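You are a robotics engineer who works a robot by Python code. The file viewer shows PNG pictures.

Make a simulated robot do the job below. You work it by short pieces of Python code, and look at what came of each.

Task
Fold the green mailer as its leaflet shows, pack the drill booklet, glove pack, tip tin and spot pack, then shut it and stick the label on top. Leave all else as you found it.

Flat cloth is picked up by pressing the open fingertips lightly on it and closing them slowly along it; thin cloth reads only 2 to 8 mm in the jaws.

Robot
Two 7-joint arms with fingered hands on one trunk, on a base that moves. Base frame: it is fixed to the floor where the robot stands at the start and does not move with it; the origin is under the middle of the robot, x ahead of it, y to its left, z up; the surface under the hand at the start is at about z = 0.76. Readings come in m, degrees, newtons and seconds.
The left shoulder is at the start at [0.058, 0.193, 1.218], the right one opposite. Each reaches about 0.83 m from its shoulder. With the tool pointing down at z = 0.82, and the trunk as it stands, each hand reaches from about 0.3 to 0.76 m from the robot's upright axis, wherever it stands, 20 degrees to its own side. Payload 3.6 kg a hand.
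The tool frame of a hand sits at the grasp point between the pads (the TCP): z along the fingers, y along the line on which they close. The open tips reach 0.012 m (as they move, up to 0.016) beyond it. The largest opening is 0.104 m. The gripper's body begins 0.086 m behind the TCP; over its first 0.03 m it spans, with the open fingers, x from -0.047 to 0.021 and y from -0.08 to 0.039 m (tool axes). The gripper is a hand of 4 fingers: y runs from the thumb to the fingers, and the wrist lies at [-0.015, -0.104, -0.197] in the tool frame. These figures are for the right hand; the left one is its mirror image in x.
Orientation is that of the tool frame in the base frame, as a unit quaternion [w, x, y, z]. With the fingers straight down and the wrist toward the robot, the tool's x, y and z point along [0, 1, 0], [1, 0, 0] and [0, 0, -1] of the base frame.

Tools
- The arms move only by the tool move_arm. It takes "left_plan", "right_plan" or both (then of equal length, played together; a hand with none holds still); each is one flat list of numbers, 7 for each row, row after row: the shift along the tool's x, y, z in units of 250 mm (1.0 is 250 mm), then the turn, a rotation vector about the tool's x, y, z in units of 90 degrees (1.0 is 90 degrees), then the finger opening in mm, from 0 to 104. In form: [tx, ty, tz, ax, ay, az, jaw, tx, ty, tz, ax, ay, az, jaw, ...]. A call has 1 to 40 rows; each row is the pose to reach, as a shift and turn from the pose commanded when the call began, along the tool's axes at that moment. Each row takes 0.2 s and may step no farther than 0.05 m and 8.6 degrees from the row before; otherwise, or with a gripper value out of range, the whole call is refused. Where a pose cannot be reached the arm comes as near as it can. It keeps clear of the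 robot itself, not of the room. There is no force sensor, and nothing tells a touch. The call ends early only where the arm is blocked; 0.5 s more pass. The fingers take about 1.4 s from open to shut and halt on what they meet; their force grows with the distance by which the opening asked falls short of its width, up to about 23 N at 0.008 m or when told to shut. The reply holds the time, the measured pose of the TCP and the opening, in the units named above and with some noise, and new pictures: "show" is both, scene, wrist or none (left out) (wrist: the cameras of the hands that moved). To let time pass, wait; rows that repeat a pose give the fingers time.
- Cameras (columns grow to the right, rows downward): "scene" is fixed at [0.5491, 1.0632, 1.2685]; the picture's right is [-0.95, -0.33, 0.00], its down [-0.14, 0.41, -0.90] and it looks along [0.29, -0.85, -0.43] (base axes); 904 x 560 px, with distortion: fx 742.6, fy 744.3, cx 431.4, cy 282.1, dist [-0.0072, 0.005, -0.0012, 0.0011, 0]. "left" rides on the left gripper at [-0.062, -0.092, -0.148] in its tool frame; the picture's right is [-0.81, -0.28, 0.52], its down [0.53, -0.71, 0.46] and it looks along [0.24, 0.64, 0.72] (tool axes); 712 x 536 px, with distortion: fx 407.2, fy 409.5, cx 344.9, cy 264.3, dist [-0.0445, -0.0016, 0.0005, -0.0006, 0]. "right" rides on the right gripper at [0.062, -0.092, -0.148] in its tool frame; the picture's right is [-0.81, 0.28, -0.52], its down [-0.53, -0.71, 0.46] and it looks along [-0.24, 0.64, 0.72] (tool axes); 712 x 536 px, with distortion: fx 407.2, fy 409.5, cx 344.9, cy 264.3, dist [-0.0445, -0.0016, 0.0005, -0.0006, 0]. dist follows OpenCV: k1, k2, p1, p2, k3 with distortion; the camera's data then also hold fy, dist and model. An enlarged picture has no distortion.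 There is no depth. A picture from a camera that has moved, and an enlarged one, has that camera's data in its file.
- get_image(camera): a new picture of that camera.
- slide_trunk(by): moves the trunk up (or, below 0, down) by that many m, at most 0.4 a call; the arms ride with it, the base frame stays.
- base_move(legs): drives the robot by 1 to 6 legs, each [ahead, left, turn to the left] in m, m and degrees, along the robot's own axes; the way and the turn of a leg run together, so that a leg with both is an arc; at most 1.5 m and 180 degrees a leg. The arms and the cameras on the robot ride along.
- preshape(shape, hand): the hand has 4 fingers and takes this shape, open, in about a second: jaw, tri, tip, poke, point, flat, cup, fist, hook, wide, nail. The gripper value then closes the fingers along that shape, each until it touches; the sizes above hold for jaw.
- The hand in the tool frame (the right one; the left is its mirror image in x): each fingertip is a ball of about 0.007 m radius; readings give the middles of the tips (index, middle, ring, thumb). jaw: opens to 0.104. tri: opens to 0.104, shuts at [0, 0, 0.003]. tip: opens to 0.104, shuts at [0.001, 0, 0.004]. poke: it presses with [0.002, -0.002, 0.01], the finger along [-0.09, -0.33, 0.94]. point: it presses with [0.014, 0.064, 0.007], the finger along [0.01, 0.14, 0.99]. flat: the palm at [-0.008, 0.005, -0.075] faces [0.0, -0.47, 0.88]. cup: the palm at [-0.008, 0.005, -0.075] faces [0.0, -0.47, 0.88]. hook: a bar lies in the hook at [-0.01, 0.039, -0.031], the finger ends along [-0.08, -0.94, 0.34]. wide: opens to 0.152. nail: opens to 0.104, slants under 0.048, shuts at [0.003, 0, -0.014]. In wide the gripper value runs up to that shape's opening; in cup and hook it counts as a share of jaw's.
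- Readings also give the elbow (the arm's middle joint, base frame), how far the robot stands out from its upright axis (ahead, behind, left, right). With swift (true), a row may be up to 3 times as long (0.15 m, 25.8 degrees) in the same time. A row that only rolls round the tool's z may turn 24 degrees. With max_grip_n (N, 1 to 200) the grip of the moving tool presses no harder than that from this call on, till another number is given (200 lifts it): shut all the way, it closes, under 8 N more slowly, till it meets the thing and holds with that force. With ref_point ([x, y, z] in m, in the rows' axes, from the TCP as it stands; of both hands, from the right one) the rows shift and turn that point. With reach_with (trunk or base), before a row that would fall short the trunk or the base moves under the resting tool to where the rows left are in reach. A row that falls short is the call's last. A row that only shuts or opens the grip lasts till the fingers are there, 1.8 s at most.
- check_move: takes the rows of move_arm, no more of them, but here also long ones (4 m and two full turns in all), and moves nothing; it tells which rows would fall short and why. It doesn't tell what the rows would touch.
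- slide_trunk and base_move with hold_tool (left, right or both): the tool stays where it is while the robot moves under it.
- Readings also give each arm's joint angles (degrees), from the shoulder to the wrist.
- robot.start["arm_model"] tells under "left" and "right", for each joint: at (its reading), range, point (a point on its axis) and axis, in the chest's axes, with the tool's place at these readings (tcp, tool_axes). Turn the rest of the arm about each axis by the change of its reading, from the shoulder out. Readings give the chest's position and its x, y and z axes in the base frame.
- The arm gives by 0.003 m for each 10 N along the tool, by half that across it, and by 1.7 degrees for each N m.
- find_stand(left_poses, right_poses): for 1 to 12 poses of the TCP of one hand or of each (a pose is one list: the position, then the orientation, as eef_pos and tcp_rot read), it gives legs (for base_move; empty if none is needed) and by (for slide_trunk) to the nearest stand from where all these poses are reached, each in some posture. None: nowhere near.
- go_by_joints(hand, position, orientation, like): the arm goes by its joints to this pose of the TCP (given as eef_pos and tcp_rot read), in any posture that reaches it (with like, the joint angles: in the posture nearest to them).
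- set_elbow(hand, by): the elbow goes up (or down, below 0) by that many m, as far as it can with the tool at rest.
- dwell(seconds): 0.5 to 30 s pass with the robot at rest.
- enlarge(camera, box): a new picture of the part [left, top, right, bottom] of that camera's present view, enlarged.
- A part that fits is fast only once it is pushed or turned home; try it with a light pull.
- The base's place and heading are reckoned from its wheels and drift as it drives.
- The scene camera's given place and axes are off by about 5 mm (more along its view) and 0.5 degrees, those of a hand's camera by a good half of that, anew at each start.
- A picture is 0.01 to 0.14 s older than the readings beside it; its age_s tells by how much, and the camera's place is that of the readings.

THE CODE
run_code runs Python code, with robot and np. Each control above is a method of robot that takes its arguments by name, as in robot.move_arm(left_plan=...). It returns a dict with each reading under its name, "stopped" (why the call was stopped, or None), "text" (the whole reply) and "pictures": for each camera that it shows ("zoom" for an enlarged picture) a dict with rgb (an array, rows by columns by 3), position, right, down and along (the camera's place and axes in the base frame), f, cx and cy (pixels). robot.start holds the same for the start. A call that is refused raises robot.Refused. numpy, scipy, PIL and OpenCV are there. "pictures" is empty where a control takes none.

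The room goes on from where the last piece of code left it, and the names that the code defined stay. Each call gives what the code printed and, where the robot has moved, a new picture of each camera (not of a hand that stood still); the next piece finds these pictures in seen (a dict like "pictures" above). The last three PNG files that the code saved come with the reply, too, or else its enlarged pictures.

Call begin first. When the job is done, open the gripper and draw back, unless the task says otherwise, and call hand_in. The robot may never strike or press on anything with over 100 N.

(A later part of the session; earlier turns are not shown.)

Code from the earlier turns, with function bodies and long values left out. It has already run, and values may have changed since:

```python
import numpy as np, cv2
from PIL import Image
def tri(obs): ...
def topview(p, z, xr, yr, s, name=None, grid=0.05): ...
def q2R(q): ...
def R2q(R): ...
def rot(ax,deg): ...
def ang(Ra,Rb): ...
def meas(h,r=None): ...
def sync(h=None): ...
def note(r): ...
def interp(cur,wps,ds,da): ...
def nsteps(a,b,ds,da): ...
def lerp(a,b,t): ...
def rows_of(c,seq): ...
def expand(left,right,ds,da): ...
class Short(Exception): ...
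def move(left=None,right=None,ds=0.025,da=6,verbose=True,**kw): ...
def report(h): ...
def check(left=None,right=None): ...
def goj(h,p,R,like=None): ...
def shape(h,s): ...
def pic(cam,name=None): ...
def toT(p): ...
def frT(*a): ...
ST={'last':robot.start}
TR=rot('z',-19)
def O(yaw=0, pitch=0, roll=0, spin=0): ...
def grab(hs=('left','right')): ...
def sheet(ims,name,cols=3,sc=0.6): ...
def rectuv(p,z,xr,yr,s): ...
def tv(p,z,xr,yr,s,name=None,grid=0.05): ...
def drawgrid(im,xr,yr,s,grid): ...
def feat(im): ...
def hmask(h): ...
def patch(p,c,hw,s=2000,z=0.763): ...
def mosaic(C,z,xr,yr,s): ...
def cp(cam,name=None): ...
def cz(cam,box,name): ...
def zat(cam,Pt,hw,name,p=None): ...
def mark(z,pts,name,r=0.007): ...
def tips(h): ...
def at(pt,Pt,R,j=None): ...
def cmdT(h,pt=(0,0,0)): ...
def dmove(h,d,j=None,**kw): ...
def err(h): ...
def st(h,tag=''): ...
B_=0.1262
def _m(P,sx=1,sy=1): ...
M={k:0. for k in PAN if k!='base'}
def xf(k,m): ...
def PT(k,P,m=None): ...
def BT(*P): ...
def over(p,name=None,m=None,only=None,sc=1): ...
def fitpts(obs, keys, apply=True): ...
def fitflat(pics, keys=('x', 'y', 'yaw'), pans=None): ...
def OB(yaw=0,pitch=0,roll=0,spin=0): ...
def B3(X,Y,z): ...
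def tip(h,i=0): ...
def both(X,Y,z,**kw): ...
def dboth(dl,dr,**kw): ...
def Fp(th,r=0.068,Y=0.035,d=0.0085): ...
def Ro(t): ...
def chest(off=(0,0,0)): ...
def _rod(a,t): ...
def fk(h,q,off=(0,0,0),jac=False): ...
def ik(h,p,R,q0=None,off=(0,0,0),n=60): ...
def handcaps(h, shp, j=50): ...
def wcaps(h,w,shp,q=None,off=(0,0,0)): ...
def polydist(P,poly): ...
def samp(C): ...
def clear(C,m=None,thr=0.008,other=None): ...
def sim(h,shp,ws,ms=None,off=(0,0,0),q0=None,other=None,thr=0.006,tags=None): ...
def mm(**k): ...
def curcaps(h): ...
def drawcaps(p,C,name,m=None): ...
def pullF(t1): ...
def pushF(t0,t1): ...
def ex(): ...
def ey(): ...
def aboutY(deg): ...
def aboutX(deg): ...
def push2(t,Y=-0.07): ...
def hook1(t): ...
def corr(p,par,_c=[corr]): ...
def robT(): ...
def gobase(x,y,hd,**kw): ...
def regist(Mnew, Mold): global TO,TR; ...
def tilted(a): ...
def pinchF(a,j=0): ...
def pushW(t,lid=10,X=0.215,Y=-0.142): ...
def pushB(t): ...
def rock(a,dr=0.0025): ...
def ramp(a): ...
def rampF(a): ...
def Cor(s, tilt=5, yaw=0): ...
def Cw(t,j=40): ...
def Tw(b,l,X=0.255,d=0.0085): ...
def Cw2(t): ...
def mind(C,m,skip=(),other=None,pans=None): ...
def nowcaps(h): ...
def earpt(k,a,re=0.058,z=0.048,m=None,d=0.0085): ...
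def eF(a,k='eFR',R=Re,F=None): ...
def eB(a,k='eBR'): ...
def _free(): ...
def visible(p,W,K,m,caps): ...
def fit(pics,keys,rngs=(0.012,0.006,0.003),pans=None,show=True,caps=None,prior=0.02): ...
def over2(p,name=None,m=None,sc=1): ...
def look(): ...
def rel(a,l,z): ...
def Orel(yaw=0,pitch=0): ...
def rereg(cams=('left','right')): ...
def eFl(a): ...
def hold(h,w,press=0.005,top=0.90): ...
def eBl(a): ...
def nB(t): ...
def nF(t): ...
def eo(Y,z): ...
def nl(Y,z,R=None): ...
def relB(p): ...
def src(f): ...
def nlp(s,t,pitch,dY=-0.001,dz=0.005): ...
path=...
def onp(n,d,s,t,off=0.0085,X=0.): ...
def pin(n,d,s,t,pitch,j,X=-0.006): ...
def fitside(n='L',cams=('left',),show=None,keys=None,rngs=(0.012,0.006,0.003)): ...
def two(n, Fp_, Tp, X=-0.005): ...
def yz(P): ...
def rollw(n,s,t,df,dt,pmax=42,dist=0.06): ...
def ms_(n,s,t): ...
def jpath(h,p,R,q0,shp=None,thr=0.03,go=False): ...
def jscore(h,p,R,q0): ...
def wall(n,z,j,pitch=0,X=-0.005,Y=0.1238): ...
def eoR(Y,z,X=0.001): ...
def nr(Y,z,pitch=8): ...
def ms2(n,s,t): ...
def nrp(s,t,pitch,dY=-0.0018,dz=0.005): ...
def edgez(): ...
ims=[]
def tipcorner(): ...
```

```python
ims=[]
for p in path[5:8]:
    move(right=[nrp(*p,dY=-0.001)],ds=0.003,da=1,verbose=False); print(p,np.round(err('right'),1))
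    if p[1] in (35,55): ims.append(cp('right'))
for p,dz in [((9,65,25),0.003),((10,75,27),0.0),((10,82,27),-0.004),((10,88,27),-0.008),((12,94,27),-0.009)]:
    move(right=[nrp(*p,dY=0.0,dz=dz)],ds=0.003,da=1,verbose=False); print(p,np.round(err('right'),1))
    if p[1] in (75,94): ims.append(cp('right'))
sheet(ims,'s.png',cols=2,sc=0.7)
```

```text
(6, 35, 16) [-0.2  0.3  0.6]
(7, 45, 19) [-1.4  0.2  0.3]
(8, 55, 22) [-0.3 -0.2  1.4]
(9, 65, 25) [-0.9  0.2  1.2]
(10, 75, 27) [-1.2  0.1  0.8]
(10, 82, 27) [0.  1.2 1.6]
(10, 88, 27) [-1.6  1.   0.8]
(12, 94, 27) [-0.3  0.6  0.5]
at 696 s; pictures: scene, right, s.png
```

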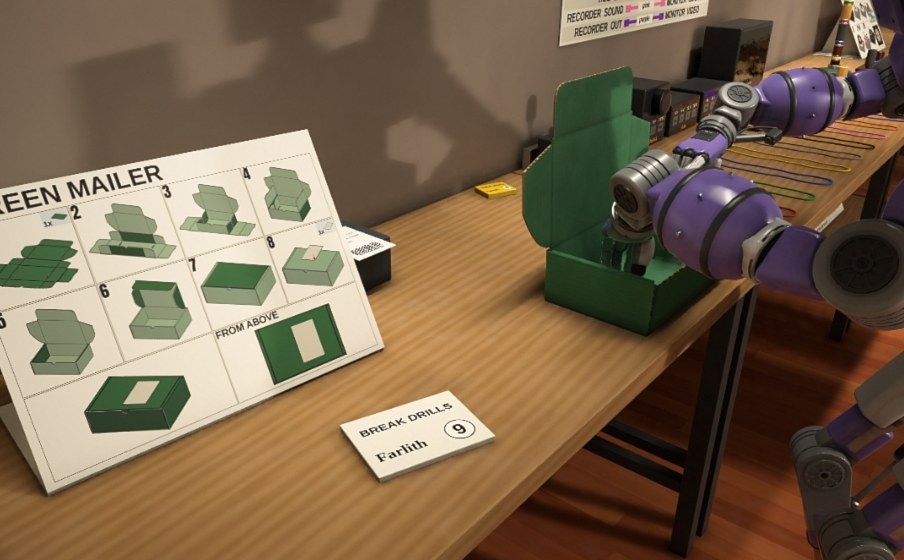

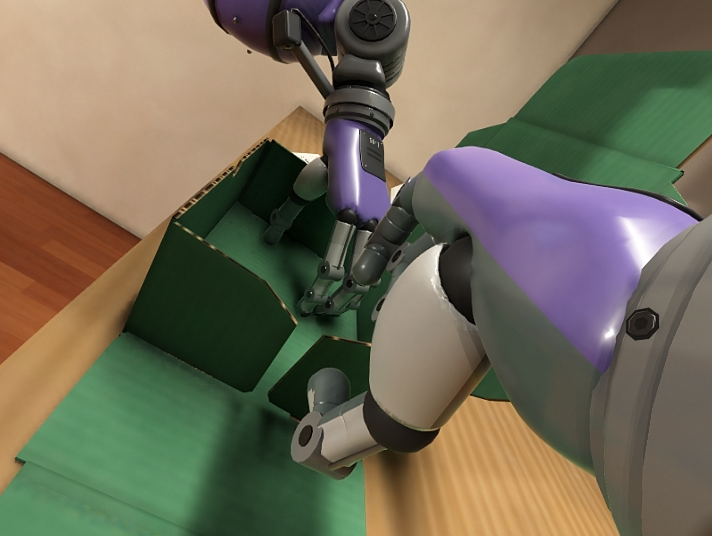

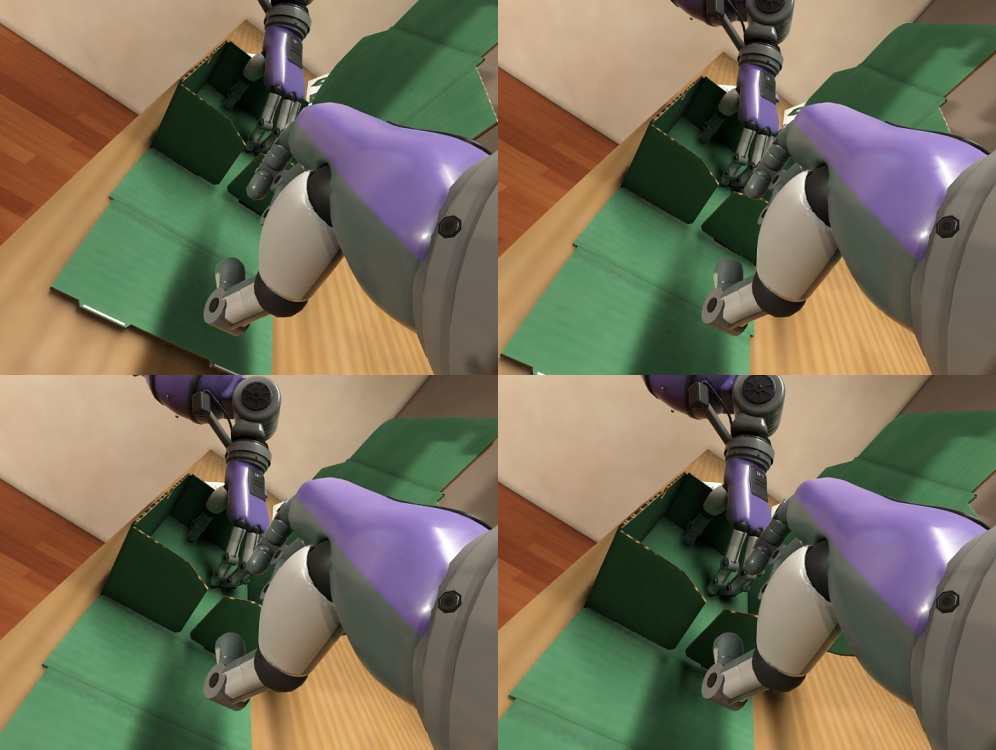

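```python
M.update(ms2('R',0,4))
move(right=[nr(0.29,0.84,10),nr(0.312,0.772)],verbose=False); sync('right')
p=cp('right'); z=zat('right',B3(-0.04,-0.285,0.765),130,'z.png')
fit([p],['sR','iR'],pans=['iR','sR'],rngs=(0.005,0.003)); print(relB(PT('iR',(0,-0.2865))))
```

```text
fit {'sR': 8.3, 'iR': -14.3} med 0.38 {'sR': 15, 'iR': 31}
[ 0.     -0.2854  0.0071]
at 698 s; pictures: scene, right, z.png
```

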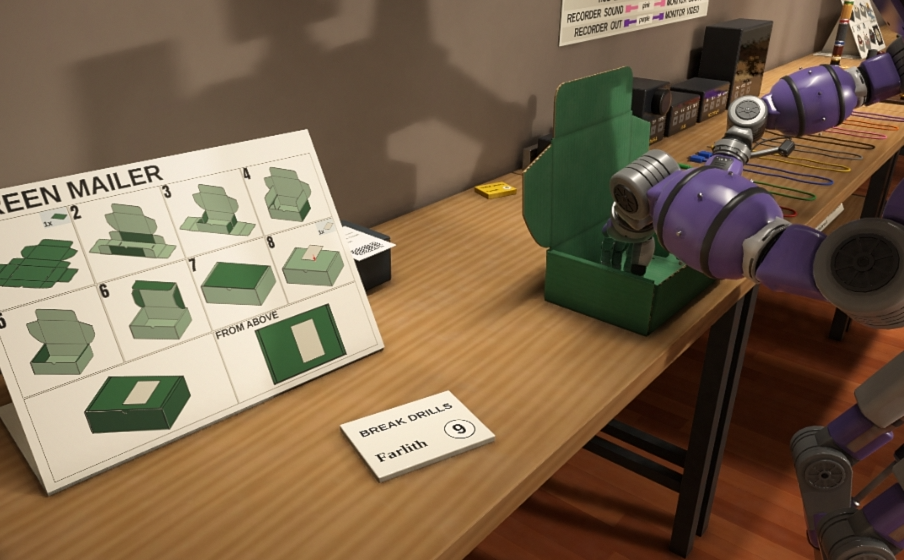

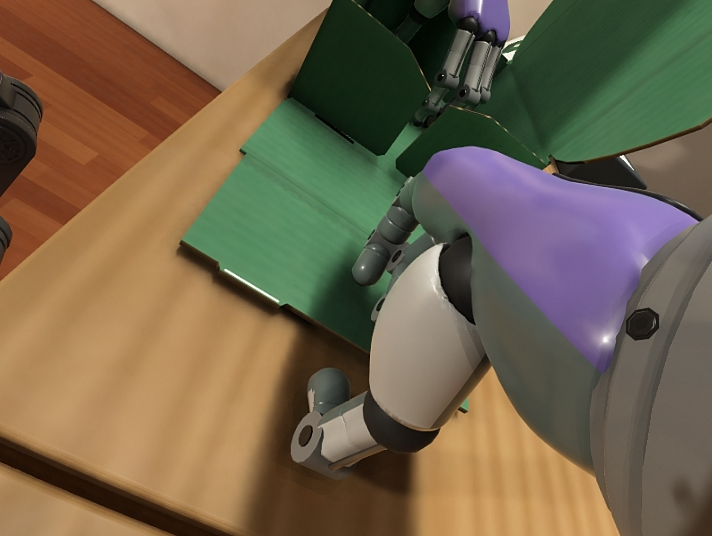

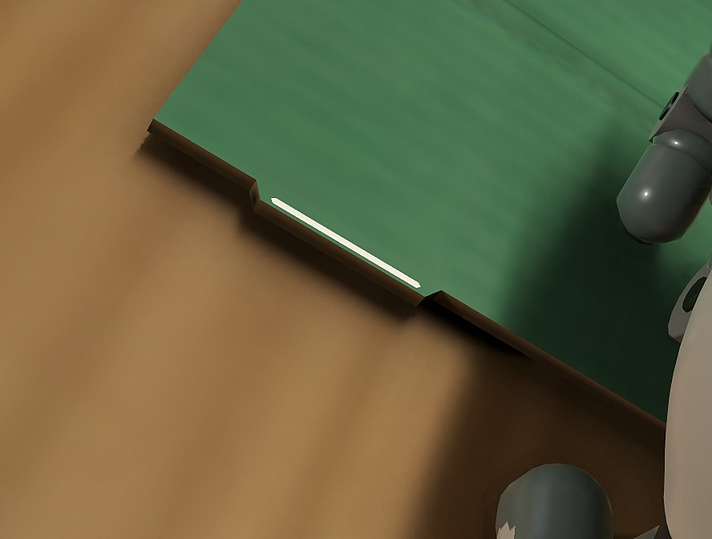

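```python
move(right=[nr(0.302,0.7680)],ds=0.003,verbose=False)
move(right=[nr(0.292,0.7680),nr(0.287,0.7680)],ds=0.002,verbose=False); st('right'); print(relB(toT(tips('right')))[3])
ims=[cp('right')]
for Y,z,pt in [(0.2865,0.773,8),(0.286,0.780,8),(0.2855,0.788,8),(0.284,0.793,9),(0.2825,0.798,11),(0.281,0.801,15),(0.280,0.803,21),(0.279,0.804,28),(0.278,0.805,35),(0.277,0.806,42)]:
    move(right=[nr(Y,z,pt)],ds=0.002,da=1,verbose=False); p,c=tipcorner(); print(z,pt,c,np.round(err('right'),1),relB(toT(tips('right')))[3])
    if pt>12 or z==0.788: ims.append(p)
    if z>0.785 and (c[1]>305 or c[0]<125): break
sheet(ims[-6:],'s.png',cols=3,sc=0.6)
```

```text
right err [-1.1 -1.5  1. ] idx [ 0.547  -0.0538  0.7769] thumb [ 0.5433 -0.1138  0.7693] f [0.0011, 0.0293, -0.0142] [0.0011, -0.0313, -0.0151]
[-0.0011 -0.2893  0.007 ]
0.773 8 (152, 270) [ 0.2 -0.7  1.8] [ 0.0002 -0.2879  0.0127]
0.78 8 (152, 269) [-1.  -1.8  1.4] [-0.0009 -0.2886  0.0193]
0.788 8 (150, 275) [-1.3 -1.2  1.3] [-0.0013 -0.2875  0.0273]
0.793 9 (150, 272) [ 0.1 -2.2  1.1] [-0.     -0.2853  0.0323]
0.798 11 (150, 273) [-1.2 -2.6  2.3] [-0.0011 -0.2859  0.0383]
0.801 15 (150, 274) [-1.  -1.4  1.6] [-0.0009 -0.2832  0.0405]
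0.803 21 (150, 273) [ 0.1 -0.3  2.3] [ 0.0001 -0.2811  0.043 ]
0.804 28 (152, 275) [-0.  -1.2  1.2] [ 0.0002 -0.2811  0.0423]
0.805 35 (156, 274) [-0.7 -2.3  1.1] [ 0.0001 -0.2814  0.0439]
0.806 42 (141, 296) [-0.2 -2.1  2.2] [ 0.0007 -0.2802  0.0461]
at 715 s; pictures: scene, right, s.png
```

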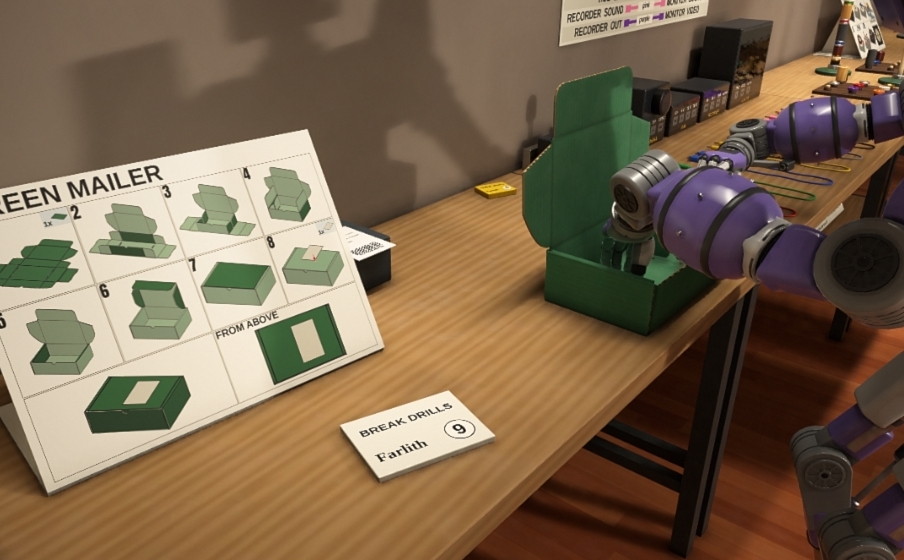

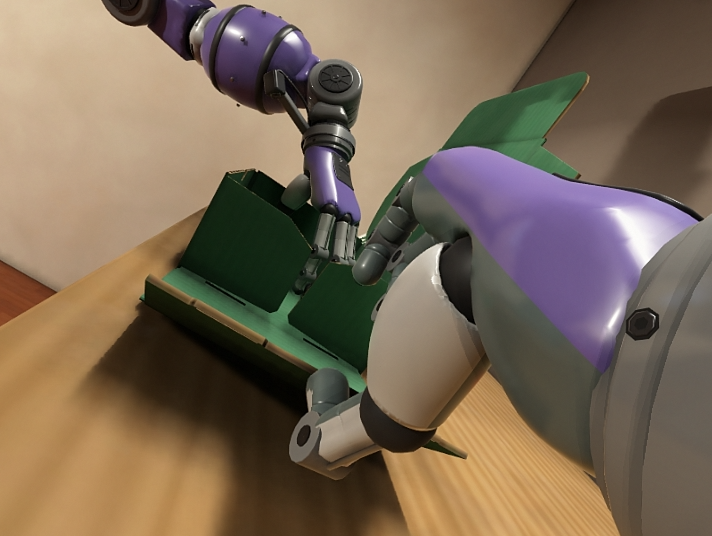

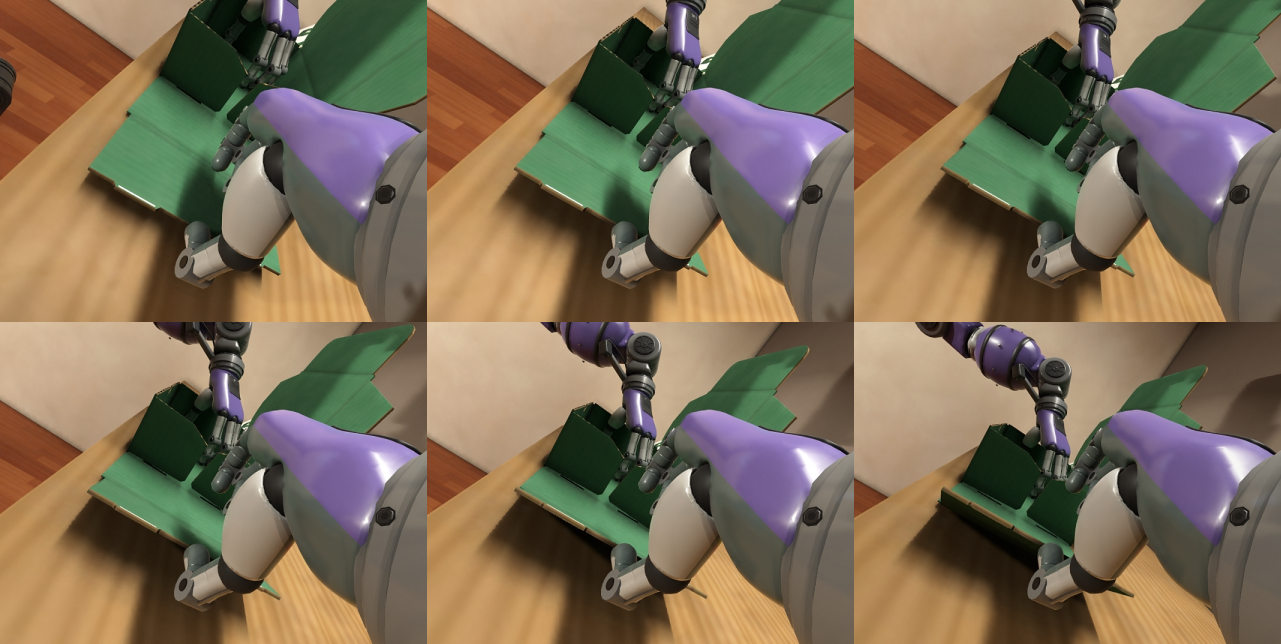

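```python
ims=[]
for Y,z,pt in [(0.274,0.809,46),(0.270,0.812,50),(0.265,0.815,50),(0.259,0.817,50),(0.252,0.819,50),(0.244,0.821,48)]:
    move(right=[nr(Y,z,pt)],ds=0.002,da=1,verbose=False); p=cp('right'); print(z,pt,np.round(err('right'),1),relB(toT(tips('right')))[3],ST['last']['right_elbow'][2]); ims.append(p)
sheet(ims[-6:],'s.png',cols=3,sc=0.6)
```

```text
0.809 46 [-1.4 -1.5  2.3] [-0.0013 -0.2754  0.0495] 0.9917
0.812 50 [ 0.  -2.8  2. ] [ 0.0002 -0.2727  0.0523] 0.9844
0.815 50 [ 0.3 -1.3  1.9] [ 0.0002 -0.2666  0.0536] 0.985
0.817 50 [-0.4 -1.   1.2] [-0.0003 -0.2609  0.0559] 0.984
0.819 50 [-0.5 -0.9  0. ] [-0.0005 -0.2539  0.0567] 0.9823
0.821 48 [ 0.1 -2.   1.1] [ 0.0002 -0.2467  0.0595] 0.9834
at 722 s; pictures: scene, right, s.png
```

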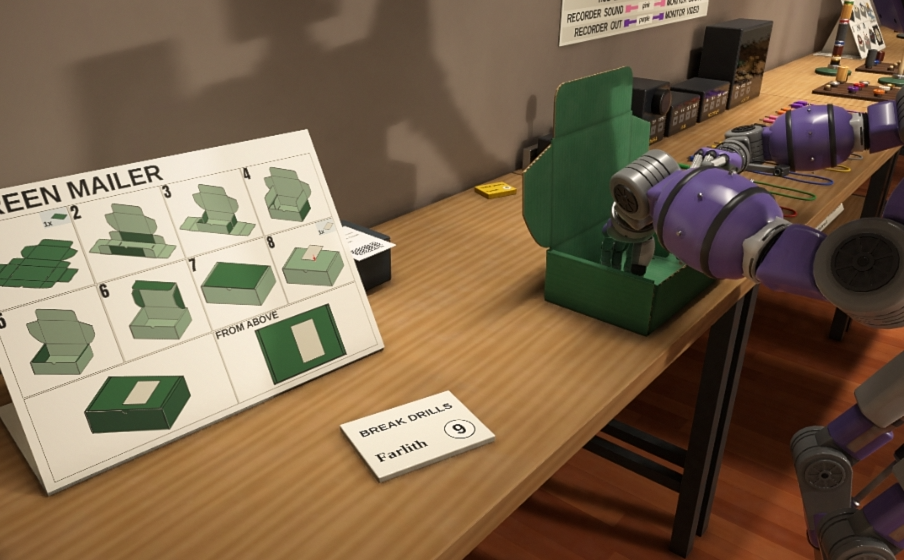

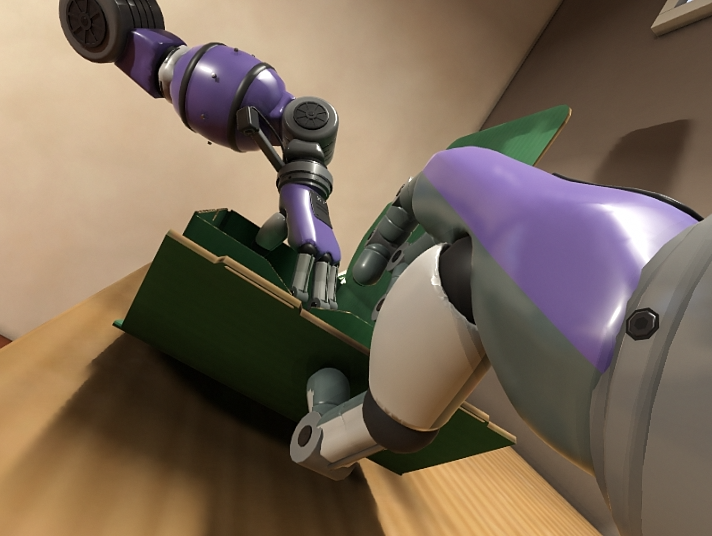

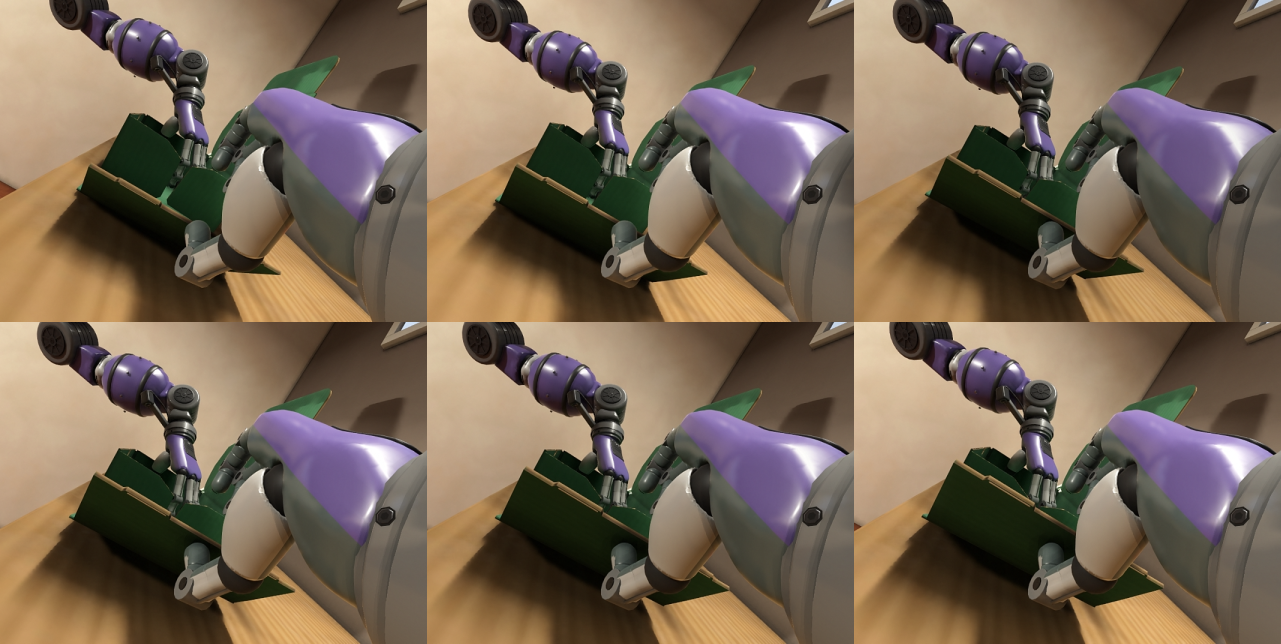

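```python
move(right=[nr(0.228,0.828,42),nr(0.21,0.834,35),nr(0.192,0.837,30)],ds=0.005,da=2,verbose=False); a=cp('right')
M.update(ms_('R',13,92)); fit([a,cp('left')],['sR','iR'],rngs=(0.015,0.008,0.004)); print(M['sR'],M['tR']+M['iR']); a=over2(a)
move(right=[nr(0.21,0.834,30),nr(0.25,0.825,30),nr(0.285,0.82,28),nr(0.31,0.87,28)],ds=0.012,verbose=False)
shape('right','jaw'); move(right=[pin('R',0.125,0,52,28,34,X=-0.002)]); sync('right')
M.update(ms_('R',0,52)); b=cp('right'); fit([b,cp('left')],['x','y','yaw','iR'],rngs=(0.015,0.008,0.004)); print(M['sR'],M['tR']+M['iR'])
sheet([a,over2(b)],'s.png',cols=2,sc=0.9)
```

```text
fit {'sR': 56.6, 'iR': -58.4} med 2.26 {'F': 32, 'tuck': 52, 'eFL': 3, 'sL': 5, 'tL': 1, 'iL': 21, 'wR': 6, 'iR': 13, 'eFR': 19, 'eBR': 37}
56.58765980715814 10.551467632369388
right jaw 0.0932 [[0.0063, 0.0534, 0.0036], [-0.0112, 0.0507, 0.0041], [-0.0281, 0.0546, 0.0009], [0.0009, -0.0592, 0.0025]] None
right T [ 0.5421 -0.1121  0.8691] err mm [-0.3 -0.6  2.2] ang 0.3 open 0.0551 J [-24.6, 46.0, 34.4, 109.1, 123.4, -66.8, -90.9]
fit {'x': 0.5636, 'y': 0.1799, 'yaw': -4.3, 'iR': 27.2} med 1.46 {'F': 39, 'tuck': 60, 'eFL': 19, 'eBL': 11, 'wL': 22, 'sL': 10, 'tL': 1, 'iL': 43, 'eFR': 47, 'eBR': 54, 'iR': 24, 'wR': 6, 'sR': 5}
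0 66.18452810563801
at 730 s; pictures: scene, right, s.png
```

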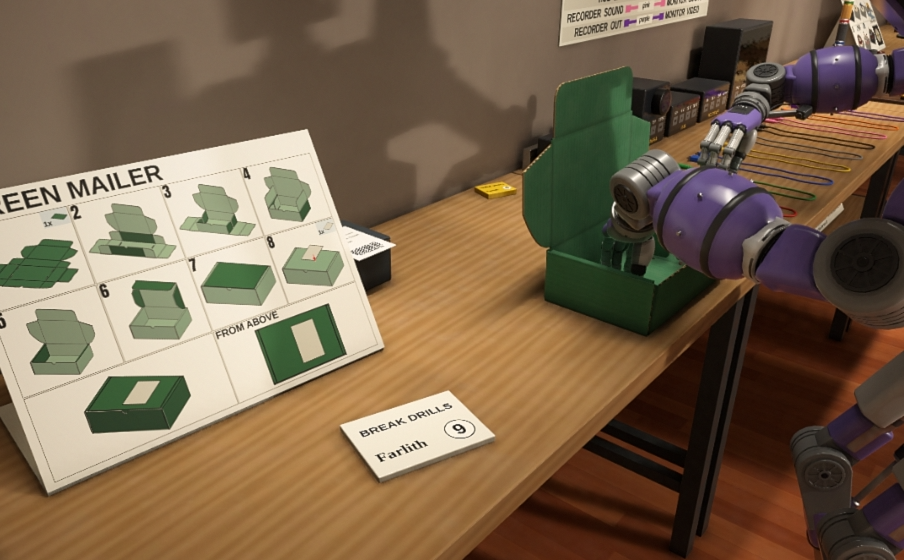

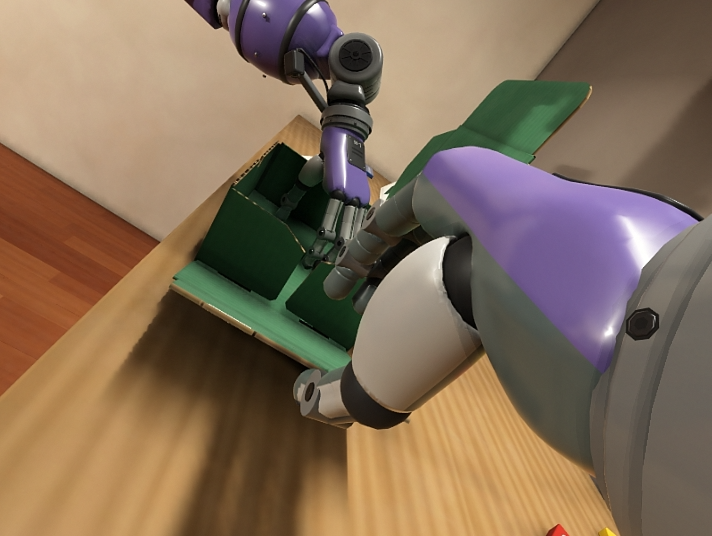

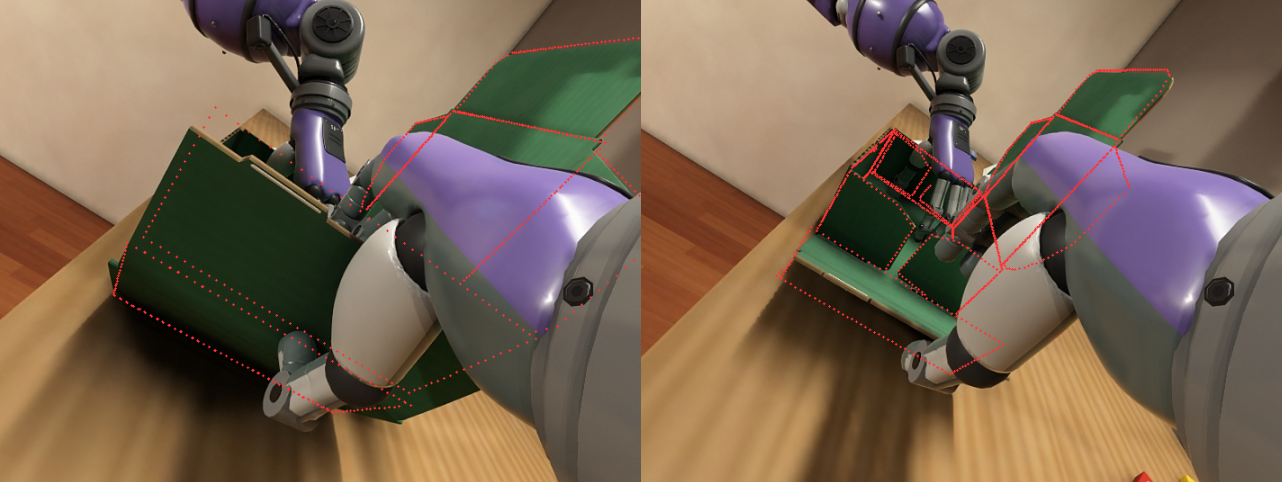

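```python
M.update(x=0.5621,y=0.1765,yaw=-3.5)
b0=cp('right')
move(right=[(frT(B3(-0.05,-0.30,0.90)),OB(60,10),40)]); b=cp('right')
Image.fromarray(b['rgb']).save('r.png')
print(relB(toT(b['position'])))
sheet([over2(b,m=mm(**ms_('R',s,t))) for s,t in((10,30),(20,20),(20,35),(30,10))],'s.png',cols=2,sc=0.8)
```

```text
right T [ 0.4935 -0.1202  0.8997] err mm [-0.4 -0.3 -0.3] ang 0.3 open 0.0403 J [-49.1, 34.8, 48.7, 142.6, 84.6, -43.4, -40.1]
[-0.16   -0.3707  0.269 ]
at 732 s; pictures: scene, right, r.png, s.png
```

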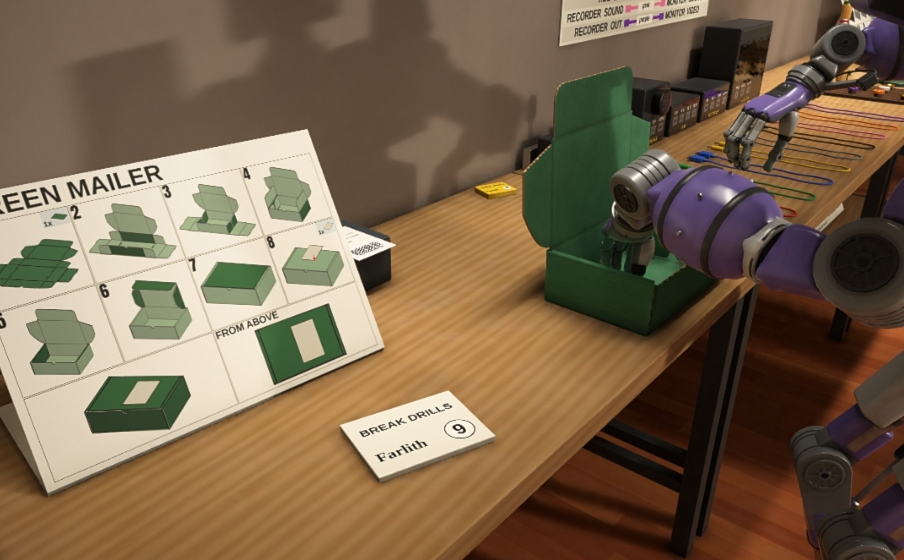

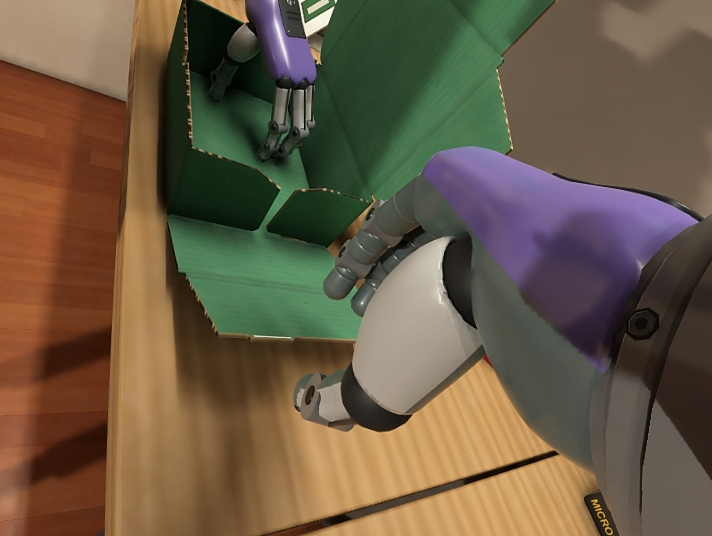

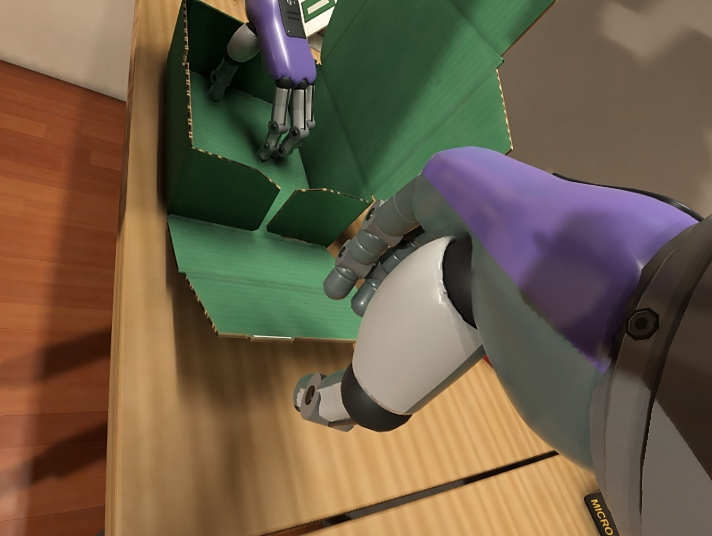

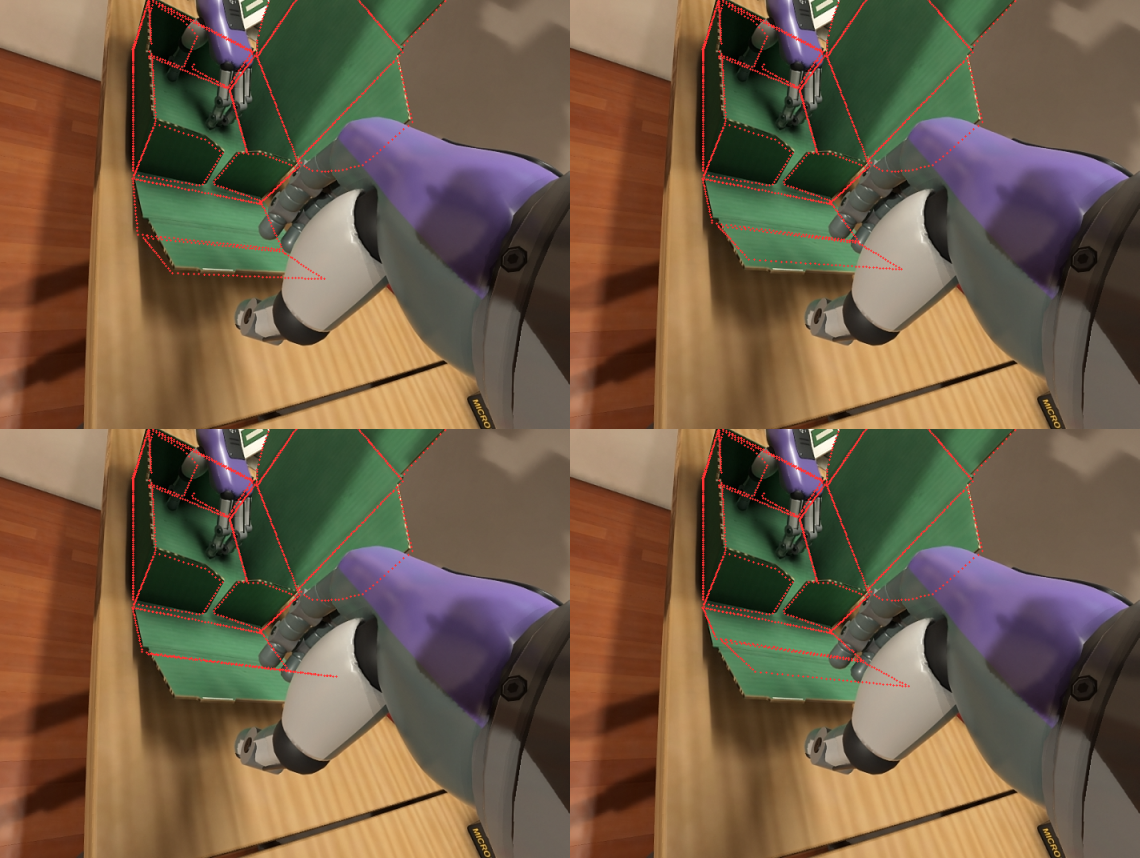

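```python
M.update(ms_('R',23,12)); fit([b,b0,cp('left')],['x','y','yaw','sR','iR','F','B','eFR','eBR'],rngs=(0.008,0.004,0.003)); print(M['sR'],M['tR']+M['iR'])
def rollw(n,s,t,df,dt,pmax=42,dist=0.06,X=None):
    sg=1 if n=='L' else -1
    f=yz(onp(n,df,s,t)); th=yz(PT('s'+n,(0,sg*(B_+dt),-0.0087),mm(**ms_(n,s,t))))
    d=f-th; p=np.degrees(np.arctan2(d[1],-d[0]))
    if p>pmax: th=f+dist*np.array([np.cos(np.radians(pmax)),-np.sin(np.radians(pmax))])
    return two(n,f,th)
RPa=[(30,20,0.045,0.06,42,0.025),(40,30,0.042,0.06,42,0.035),(50,40,0.04,0.06,42,0.05),(60,50,0.038,0.062),(72,62,0.038,0.064),(83,72,0.04,0.064),(89,85,0.044,0.062),(89.5,100,0.046,0.058),(89.5,120,0.046,0.053),(89.5,140,0.044,0.047)]
ws=[rollw('R',*p) for p in RPa]
pre=(ws[0][0]+TR@(-ey()*0.075),ws[0][1],ws[0][2])
sim('right','jaw',[pre]+ws,[{}]+[ms_('R',p[0],p[1]) for p in RPa],other=nowcaps('left'),thr=0.02,tags=['pre']+[(p[:2],round(w[2]),round(ang(w[1],OB(90)))) for p,w in zip(RPa,ws)]);
print(cmdT('right'),toT(pre[0]))
```

```text
fit {'x': 0.5636, 'y': 0.1827, 'yaw': -3.7, 'sR': 19.7, 'iR': 2.7, 'F': 85.7, 'B': 84.5, 'eFR': 87.6, 'eBR': 91.0} med 0.62 {'F': 67, 'tuck': 20, 'eFL': 14, 'eBL': 5, 'wL': 14, 'sL': 4, 'iL': 25, 'eFR': 81, 'eBR': 100, 'wR': 20, 'sR': 32, 'tR': 2, 'iR': 36}
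19.688885236628607 11.656537447118502
pre ok [ -13   38   29   88  131  -83 -107] {}
((30, 20), 10, 42) ok [  -9   34   23   98  124  -74 -100] {'iR:f0': -8, 'iR:f2': -8, 'iR:f1': -8}
((40, 30), 20, 42) ok [ -9  34  23 103 122 -71 -96] {'iR:f0': 0, 'iR:f2': 0, 'iR:f1': 0}
((50, 40), 36, 42) ok [ -8  33  22 106 120 -69 -92] {'iR:f0': 0, 'iR:f2': 0, 'iR:f1': 0}
((60, 50), 46, 42) ok [ -6  33  19 108 117 -66 -90] {'iR:f0': 0, 'iR:f2': 0, 'iR:f1': 0}
((72, 62), 46, 42) ok [ -3  32  15 110 114 -62 -87] {'sR:th': 12, 'tR:th': 12, 'iR:f0': 0, 'iR:f2': 0, 'iR:th': 16, 'iR:f1': 0}
((83, 72), 46, 42) ok [  0  31  10 110 110 -59 -85] {'eFR:th': 8, 'eBR:th': 18, 'sR:th': 0, 'tR:th': 5, 'iR:f0': 0, 'iR:f2': 0, 'iR:th': 10, 'iR:f1': 0}
((89, 85), 50, 30) ok [  3  40   1 117  95 -50 -67] {'eFR:th': 1, 'eBR:th': 12, 'sR:th': -1, 'tR:th': 7, 'iR:f0': 0, 'iR:f2': 0, 'iR:th': 12, 'iR:f1': 0}
((89.5, 100), 50, 20) ok [  7  45  -5 120  82 -49 -52] {'eFR:th': 0, 'eBR:th': 11, 'sR:th': -1, 'tR:th': 7, 'iR:f0': 0, 'iR:f2': 0, 'iR:th': 13, 'iR:f1': 0}
((89.5, 120), 45, 10) ok [ 14  46 -13 122  68 -56 -37] {'eFR:th': 0, 'eBR:th': 11, 'sR:th': -1, 'tR:th': 6, 'iR:f0': 0, 'iR:f2': 0, 'iR:th': 11, 'iR:f1': 0}
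((89.5, 140), 34, 2) ok [ 19  46 -17 122  61 -62 -30] {'eFR:th': 0, 'eBR:th': 10, 'sR:th': -1, 'sR:thb': 20, 'tR:th': 6, 'tR:thb': 20, 'iR:f0': -1, 'iR:f2': -1, 'iR:th': 11, 'iR:f1': -1}
[ 0.4939 -0.1199  0.9   ] [ 0.5382 -0.136   0.8282]
at 732 s; pictures: none, as the robot has not moved
```

```python
dmove('left',[0,0,0.016],verbose=False); sync('left')
fit([cp('right'),cp('left')],['x','y','yaw','sR','iR'],rngs=(0.005,0.003))
holdL=(frT(B3(-0.005,0.042,0.7745)),OB(-55),80)
move(left=[(holdL[0]+[0,0,0.01],holdL[1],80)],verbose=False); sync('left'); move(left=[(holdL[0]-[0,0,0.0075],holdL[1],80)],ds=0.005)
ws=[rollw('R',*p) for p in RPa]; pre=(ws[0][0]+TR@(-ey()*0.075+[0,0,-0.012]),ws[0][1],ws[0][2])
move(right=[(pre[0]+[0,0,0.04],pre[1],10),pre],verbose=False); sync('right')
ims=[]
for p,w in list(zip(RPa,ws))[:5]:
    move(right=[w],ds=0.008,da=3,verbose=False); print(p,np.round(err('right'),1),np.round(err('left'),1)); ims.append(cp('right'))
sheet(ims,'s.png',cols=3,sc=0.6)
```

```text
fit {'x': 0.5637, 'y': 0.1834, 'yaw': -3.6, 'sR': 18.7, 'iR': 4.0} med 0.70 {'F': 71, 'tuck': 9, 'eFL': 10, 'eBL': 8, 'wL': 11, 'sL': 4, 'iL': 28, 'eFR': 64, 'eBR': 77, 'wR': 22, 'sR': 23, 'tR': 1, 'iR': 39}
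left T [0.5638 0.2239 0.7741] err mm [ 2.5 -1.7  7.1] ang 0.6 open 0.0778 J [52.6, 18.1, -46.8, 89.3, 57.6, -68.3, -43.3]
(30, 20, 0.045, 0.06, 42, 0.025) [-1.2  0.2  1. ] [ 4.  -1.7  7.7]
(40, 30, 0.042, 0.06, 42, 0.035) [-1.7  0.8  1.3] [ 3.1 -2.7  7.6]
(50, 40, 0.04, 0.06, 42, 0.05) [-0.2 -0.2  0.6] [ 3.1 -1.1  8.5]
(60, 50, 0.038, 0.062) [-0.5  1.3  1.1] [ 3.2 -0.9  8.5]
(72, 62, 0.038, 0.064) [-0.6 -0.2  0.9] [ 3.  -1.   8.1]
at 746 s; pictures: scene, right, left, s.png
```

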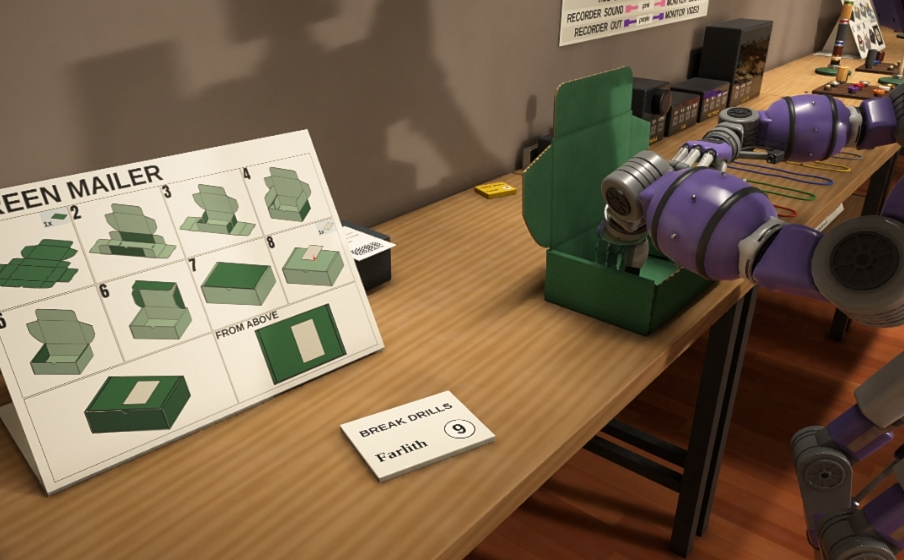

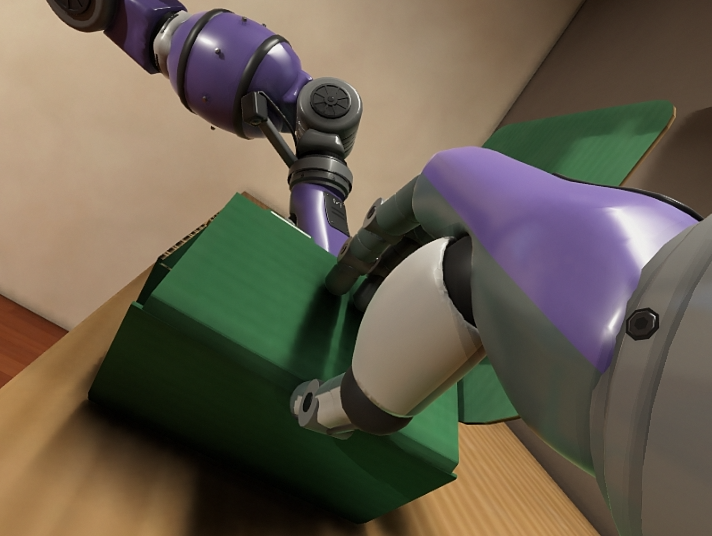

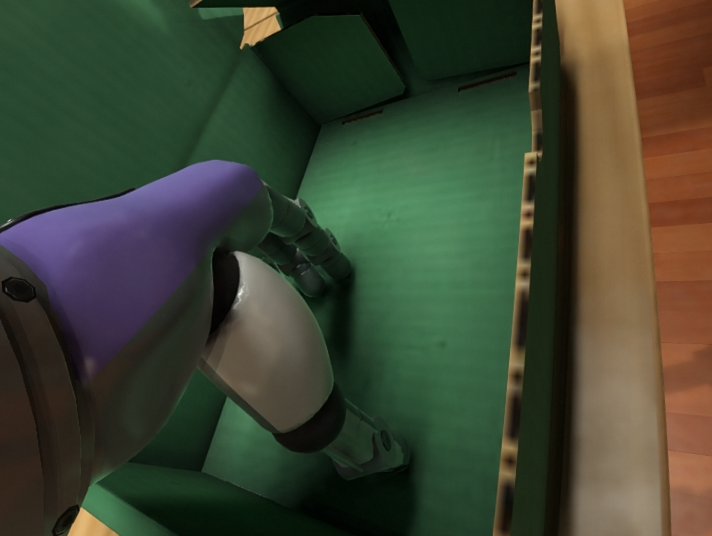

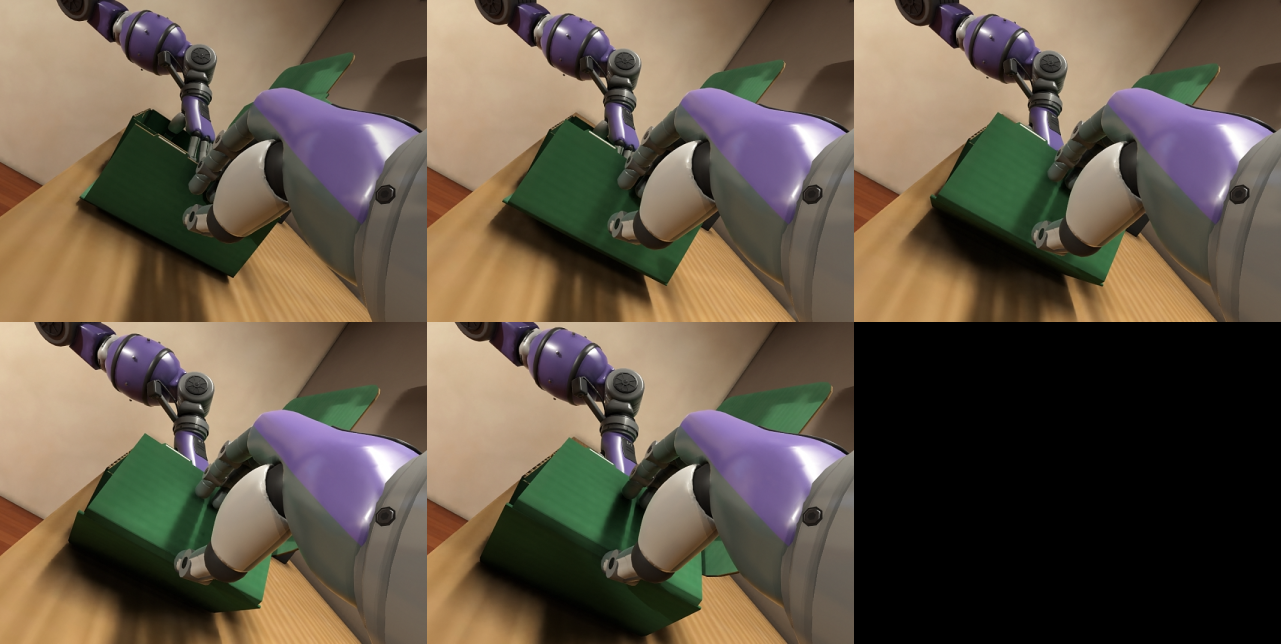

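```python
M.update(ms_('R',58,88)); a=cp('right'); l=cp('left'); fit([a,l],['sR','iR'],rngs=(0.012,0.006,0.003)); print(M['sR'],M['tR']+M['iR']); over2(a,'r.png')
print(relB(toT(tips('right')))); print('corner',relB(PT('sR',(0,-0.2045))),'edge',relB(PT('iR',(0,-0.2865))))
```

```text
fit {'sR': 61.5, 'iR': 14.7} med 1.18 {'F': 45, 'tuck': 48, 'eFR': 21, 'wR': 12, 'sR': 31, 'tR': 3, 'iR': 39, 'iL': 9, 'eBR': 39}
61.45996670666586 80.71491122478
[[-0.0112 -0.127   0.113 ]
 [ 0.005  -0.1275  0.1132]
 [ 0.0221 -0.1296  0.1156]
 [-0.0054 -0.173   0.0726]]
corner [ 0.     -0.1636  0.0688] edge [-0.     -0.0998  0.1201]
at 746 s; pictures: r.png
```

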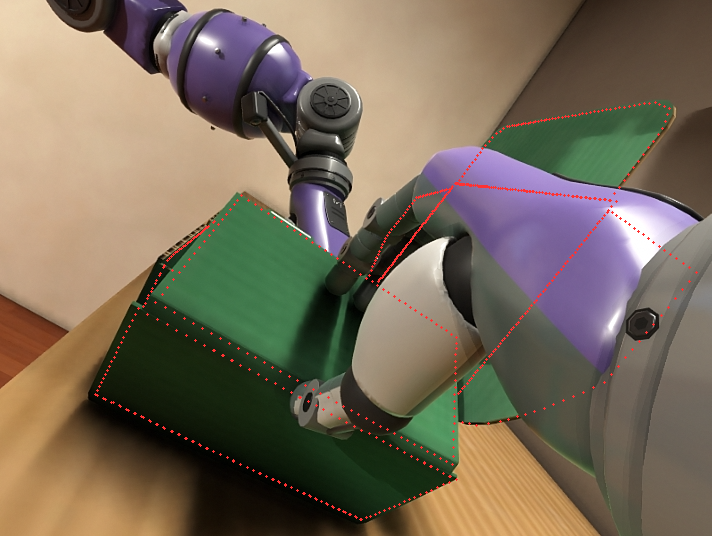

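```python
ws=[two('R',(0.127,0.874),(0.181,0.820)),two('R',(0.123,0.872),(0.171,0.812)),two('R',(0.112,0.870),(0.156,0.816)),two('R',(0.098,0.866),(0.145,0.821)),rollw('R',89,85,0.046,0.062)]
sim('right','jaw',ws,[ms_('R',*x) for x in((61,81),(61,83),(70,80),(80,78),(89,85))],other=nowcaps('left'),thr=0.03);
ims=[]
for w in ws:
    move(right=[w],ds=0.005,da=2.5,verbose=False); print(np.round(err('right'),1),np.round(err('left'),1)); ims.append(cp('right'))
M.update(ms_('R',90,83)); l=cp('left'); fit([ims[-1],l],['y','sR','iR'],rngs=(0.012,0.006,0.003)); print(M['sR'],M['tR']+M['iR'])
sheet(ims[:4]+[over2(ims[-1]),over2(l)],'s.png',cols=3,sc=0.6)
```

```text
0 ok [ -3  32  13 106 119 -62 -93] {'sR:th': 11, 'tR:th': 11, 'iR:f0': 1, 'iR:f2': 1, 'iR:th': 16, 'iR:f1': 1}
1 ok [  0  27  14 101 122 -68 -98] {'eBR:f2': 28, 'sR:th': 6, 'tR:th': 10, 'iR:f0': -2, 'iR:f2': -2, 'iR:th': 15, 'iR:f1': -2}
2 ok [  1  26  12 102 120 -67 -97] {'eFR:th': 20, 'eBR:f2': 28, 'eBR:th': 28, 'sR:th': 0, 'tR:th': 9, 'iR:f0': -2, 'iR:f2': -2, 'iR:th': 14, 'iR:f1': -2}
3 ok [  1  31   9 108 113 -59 -89] {'eFR:th': 9, 'eBR:th': 18, 'sR:th': -1, 'tR:th': 8, 'iR:f0': -2, 'iR:f2': -2, 'iR:th': 13, 'iR:f1': -2}
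4 ok [  4  42  -2 117  95 -47 -66] {'eFR:th': 1, 'eBR:th': 12, 'sR:th': -1, 'tR:th': 7, 'iR:f0': 0, 'iR:f2': 0, 'iR:th': 12, 'iR:f1': 0}
[-1.   1.  -0.1] [ 2.7 -1.1  8.7]
[-1.6  1.4  0.5] [ 2.5 -0.9  8.3]
[-1.3  0.9  0.4] [ 1.8 -0.6  6.7]
[-0.4  1.   0.1] [ 1.8 -0.6  6.8]
[-0.4  0.1  1.9] [ 1.9 -0.2  6.5]
fit {'y': 0.18, 'sR': 91.7, 'iR': 21.8} med 1.23 {'F': 67, 'tuck': 35, 'eFL': 10, 'eBL': 3, 'sL': 10, 'tL': 1, 'iL': 31, 'eFR': 27, 'eBR': 29, 'wR': 11, 'sR': 36, 'tR': 2, 'iR': 72}
91.66752778262781 84.03662711417657
at 752 s; pictures: scene, right, s.png
```

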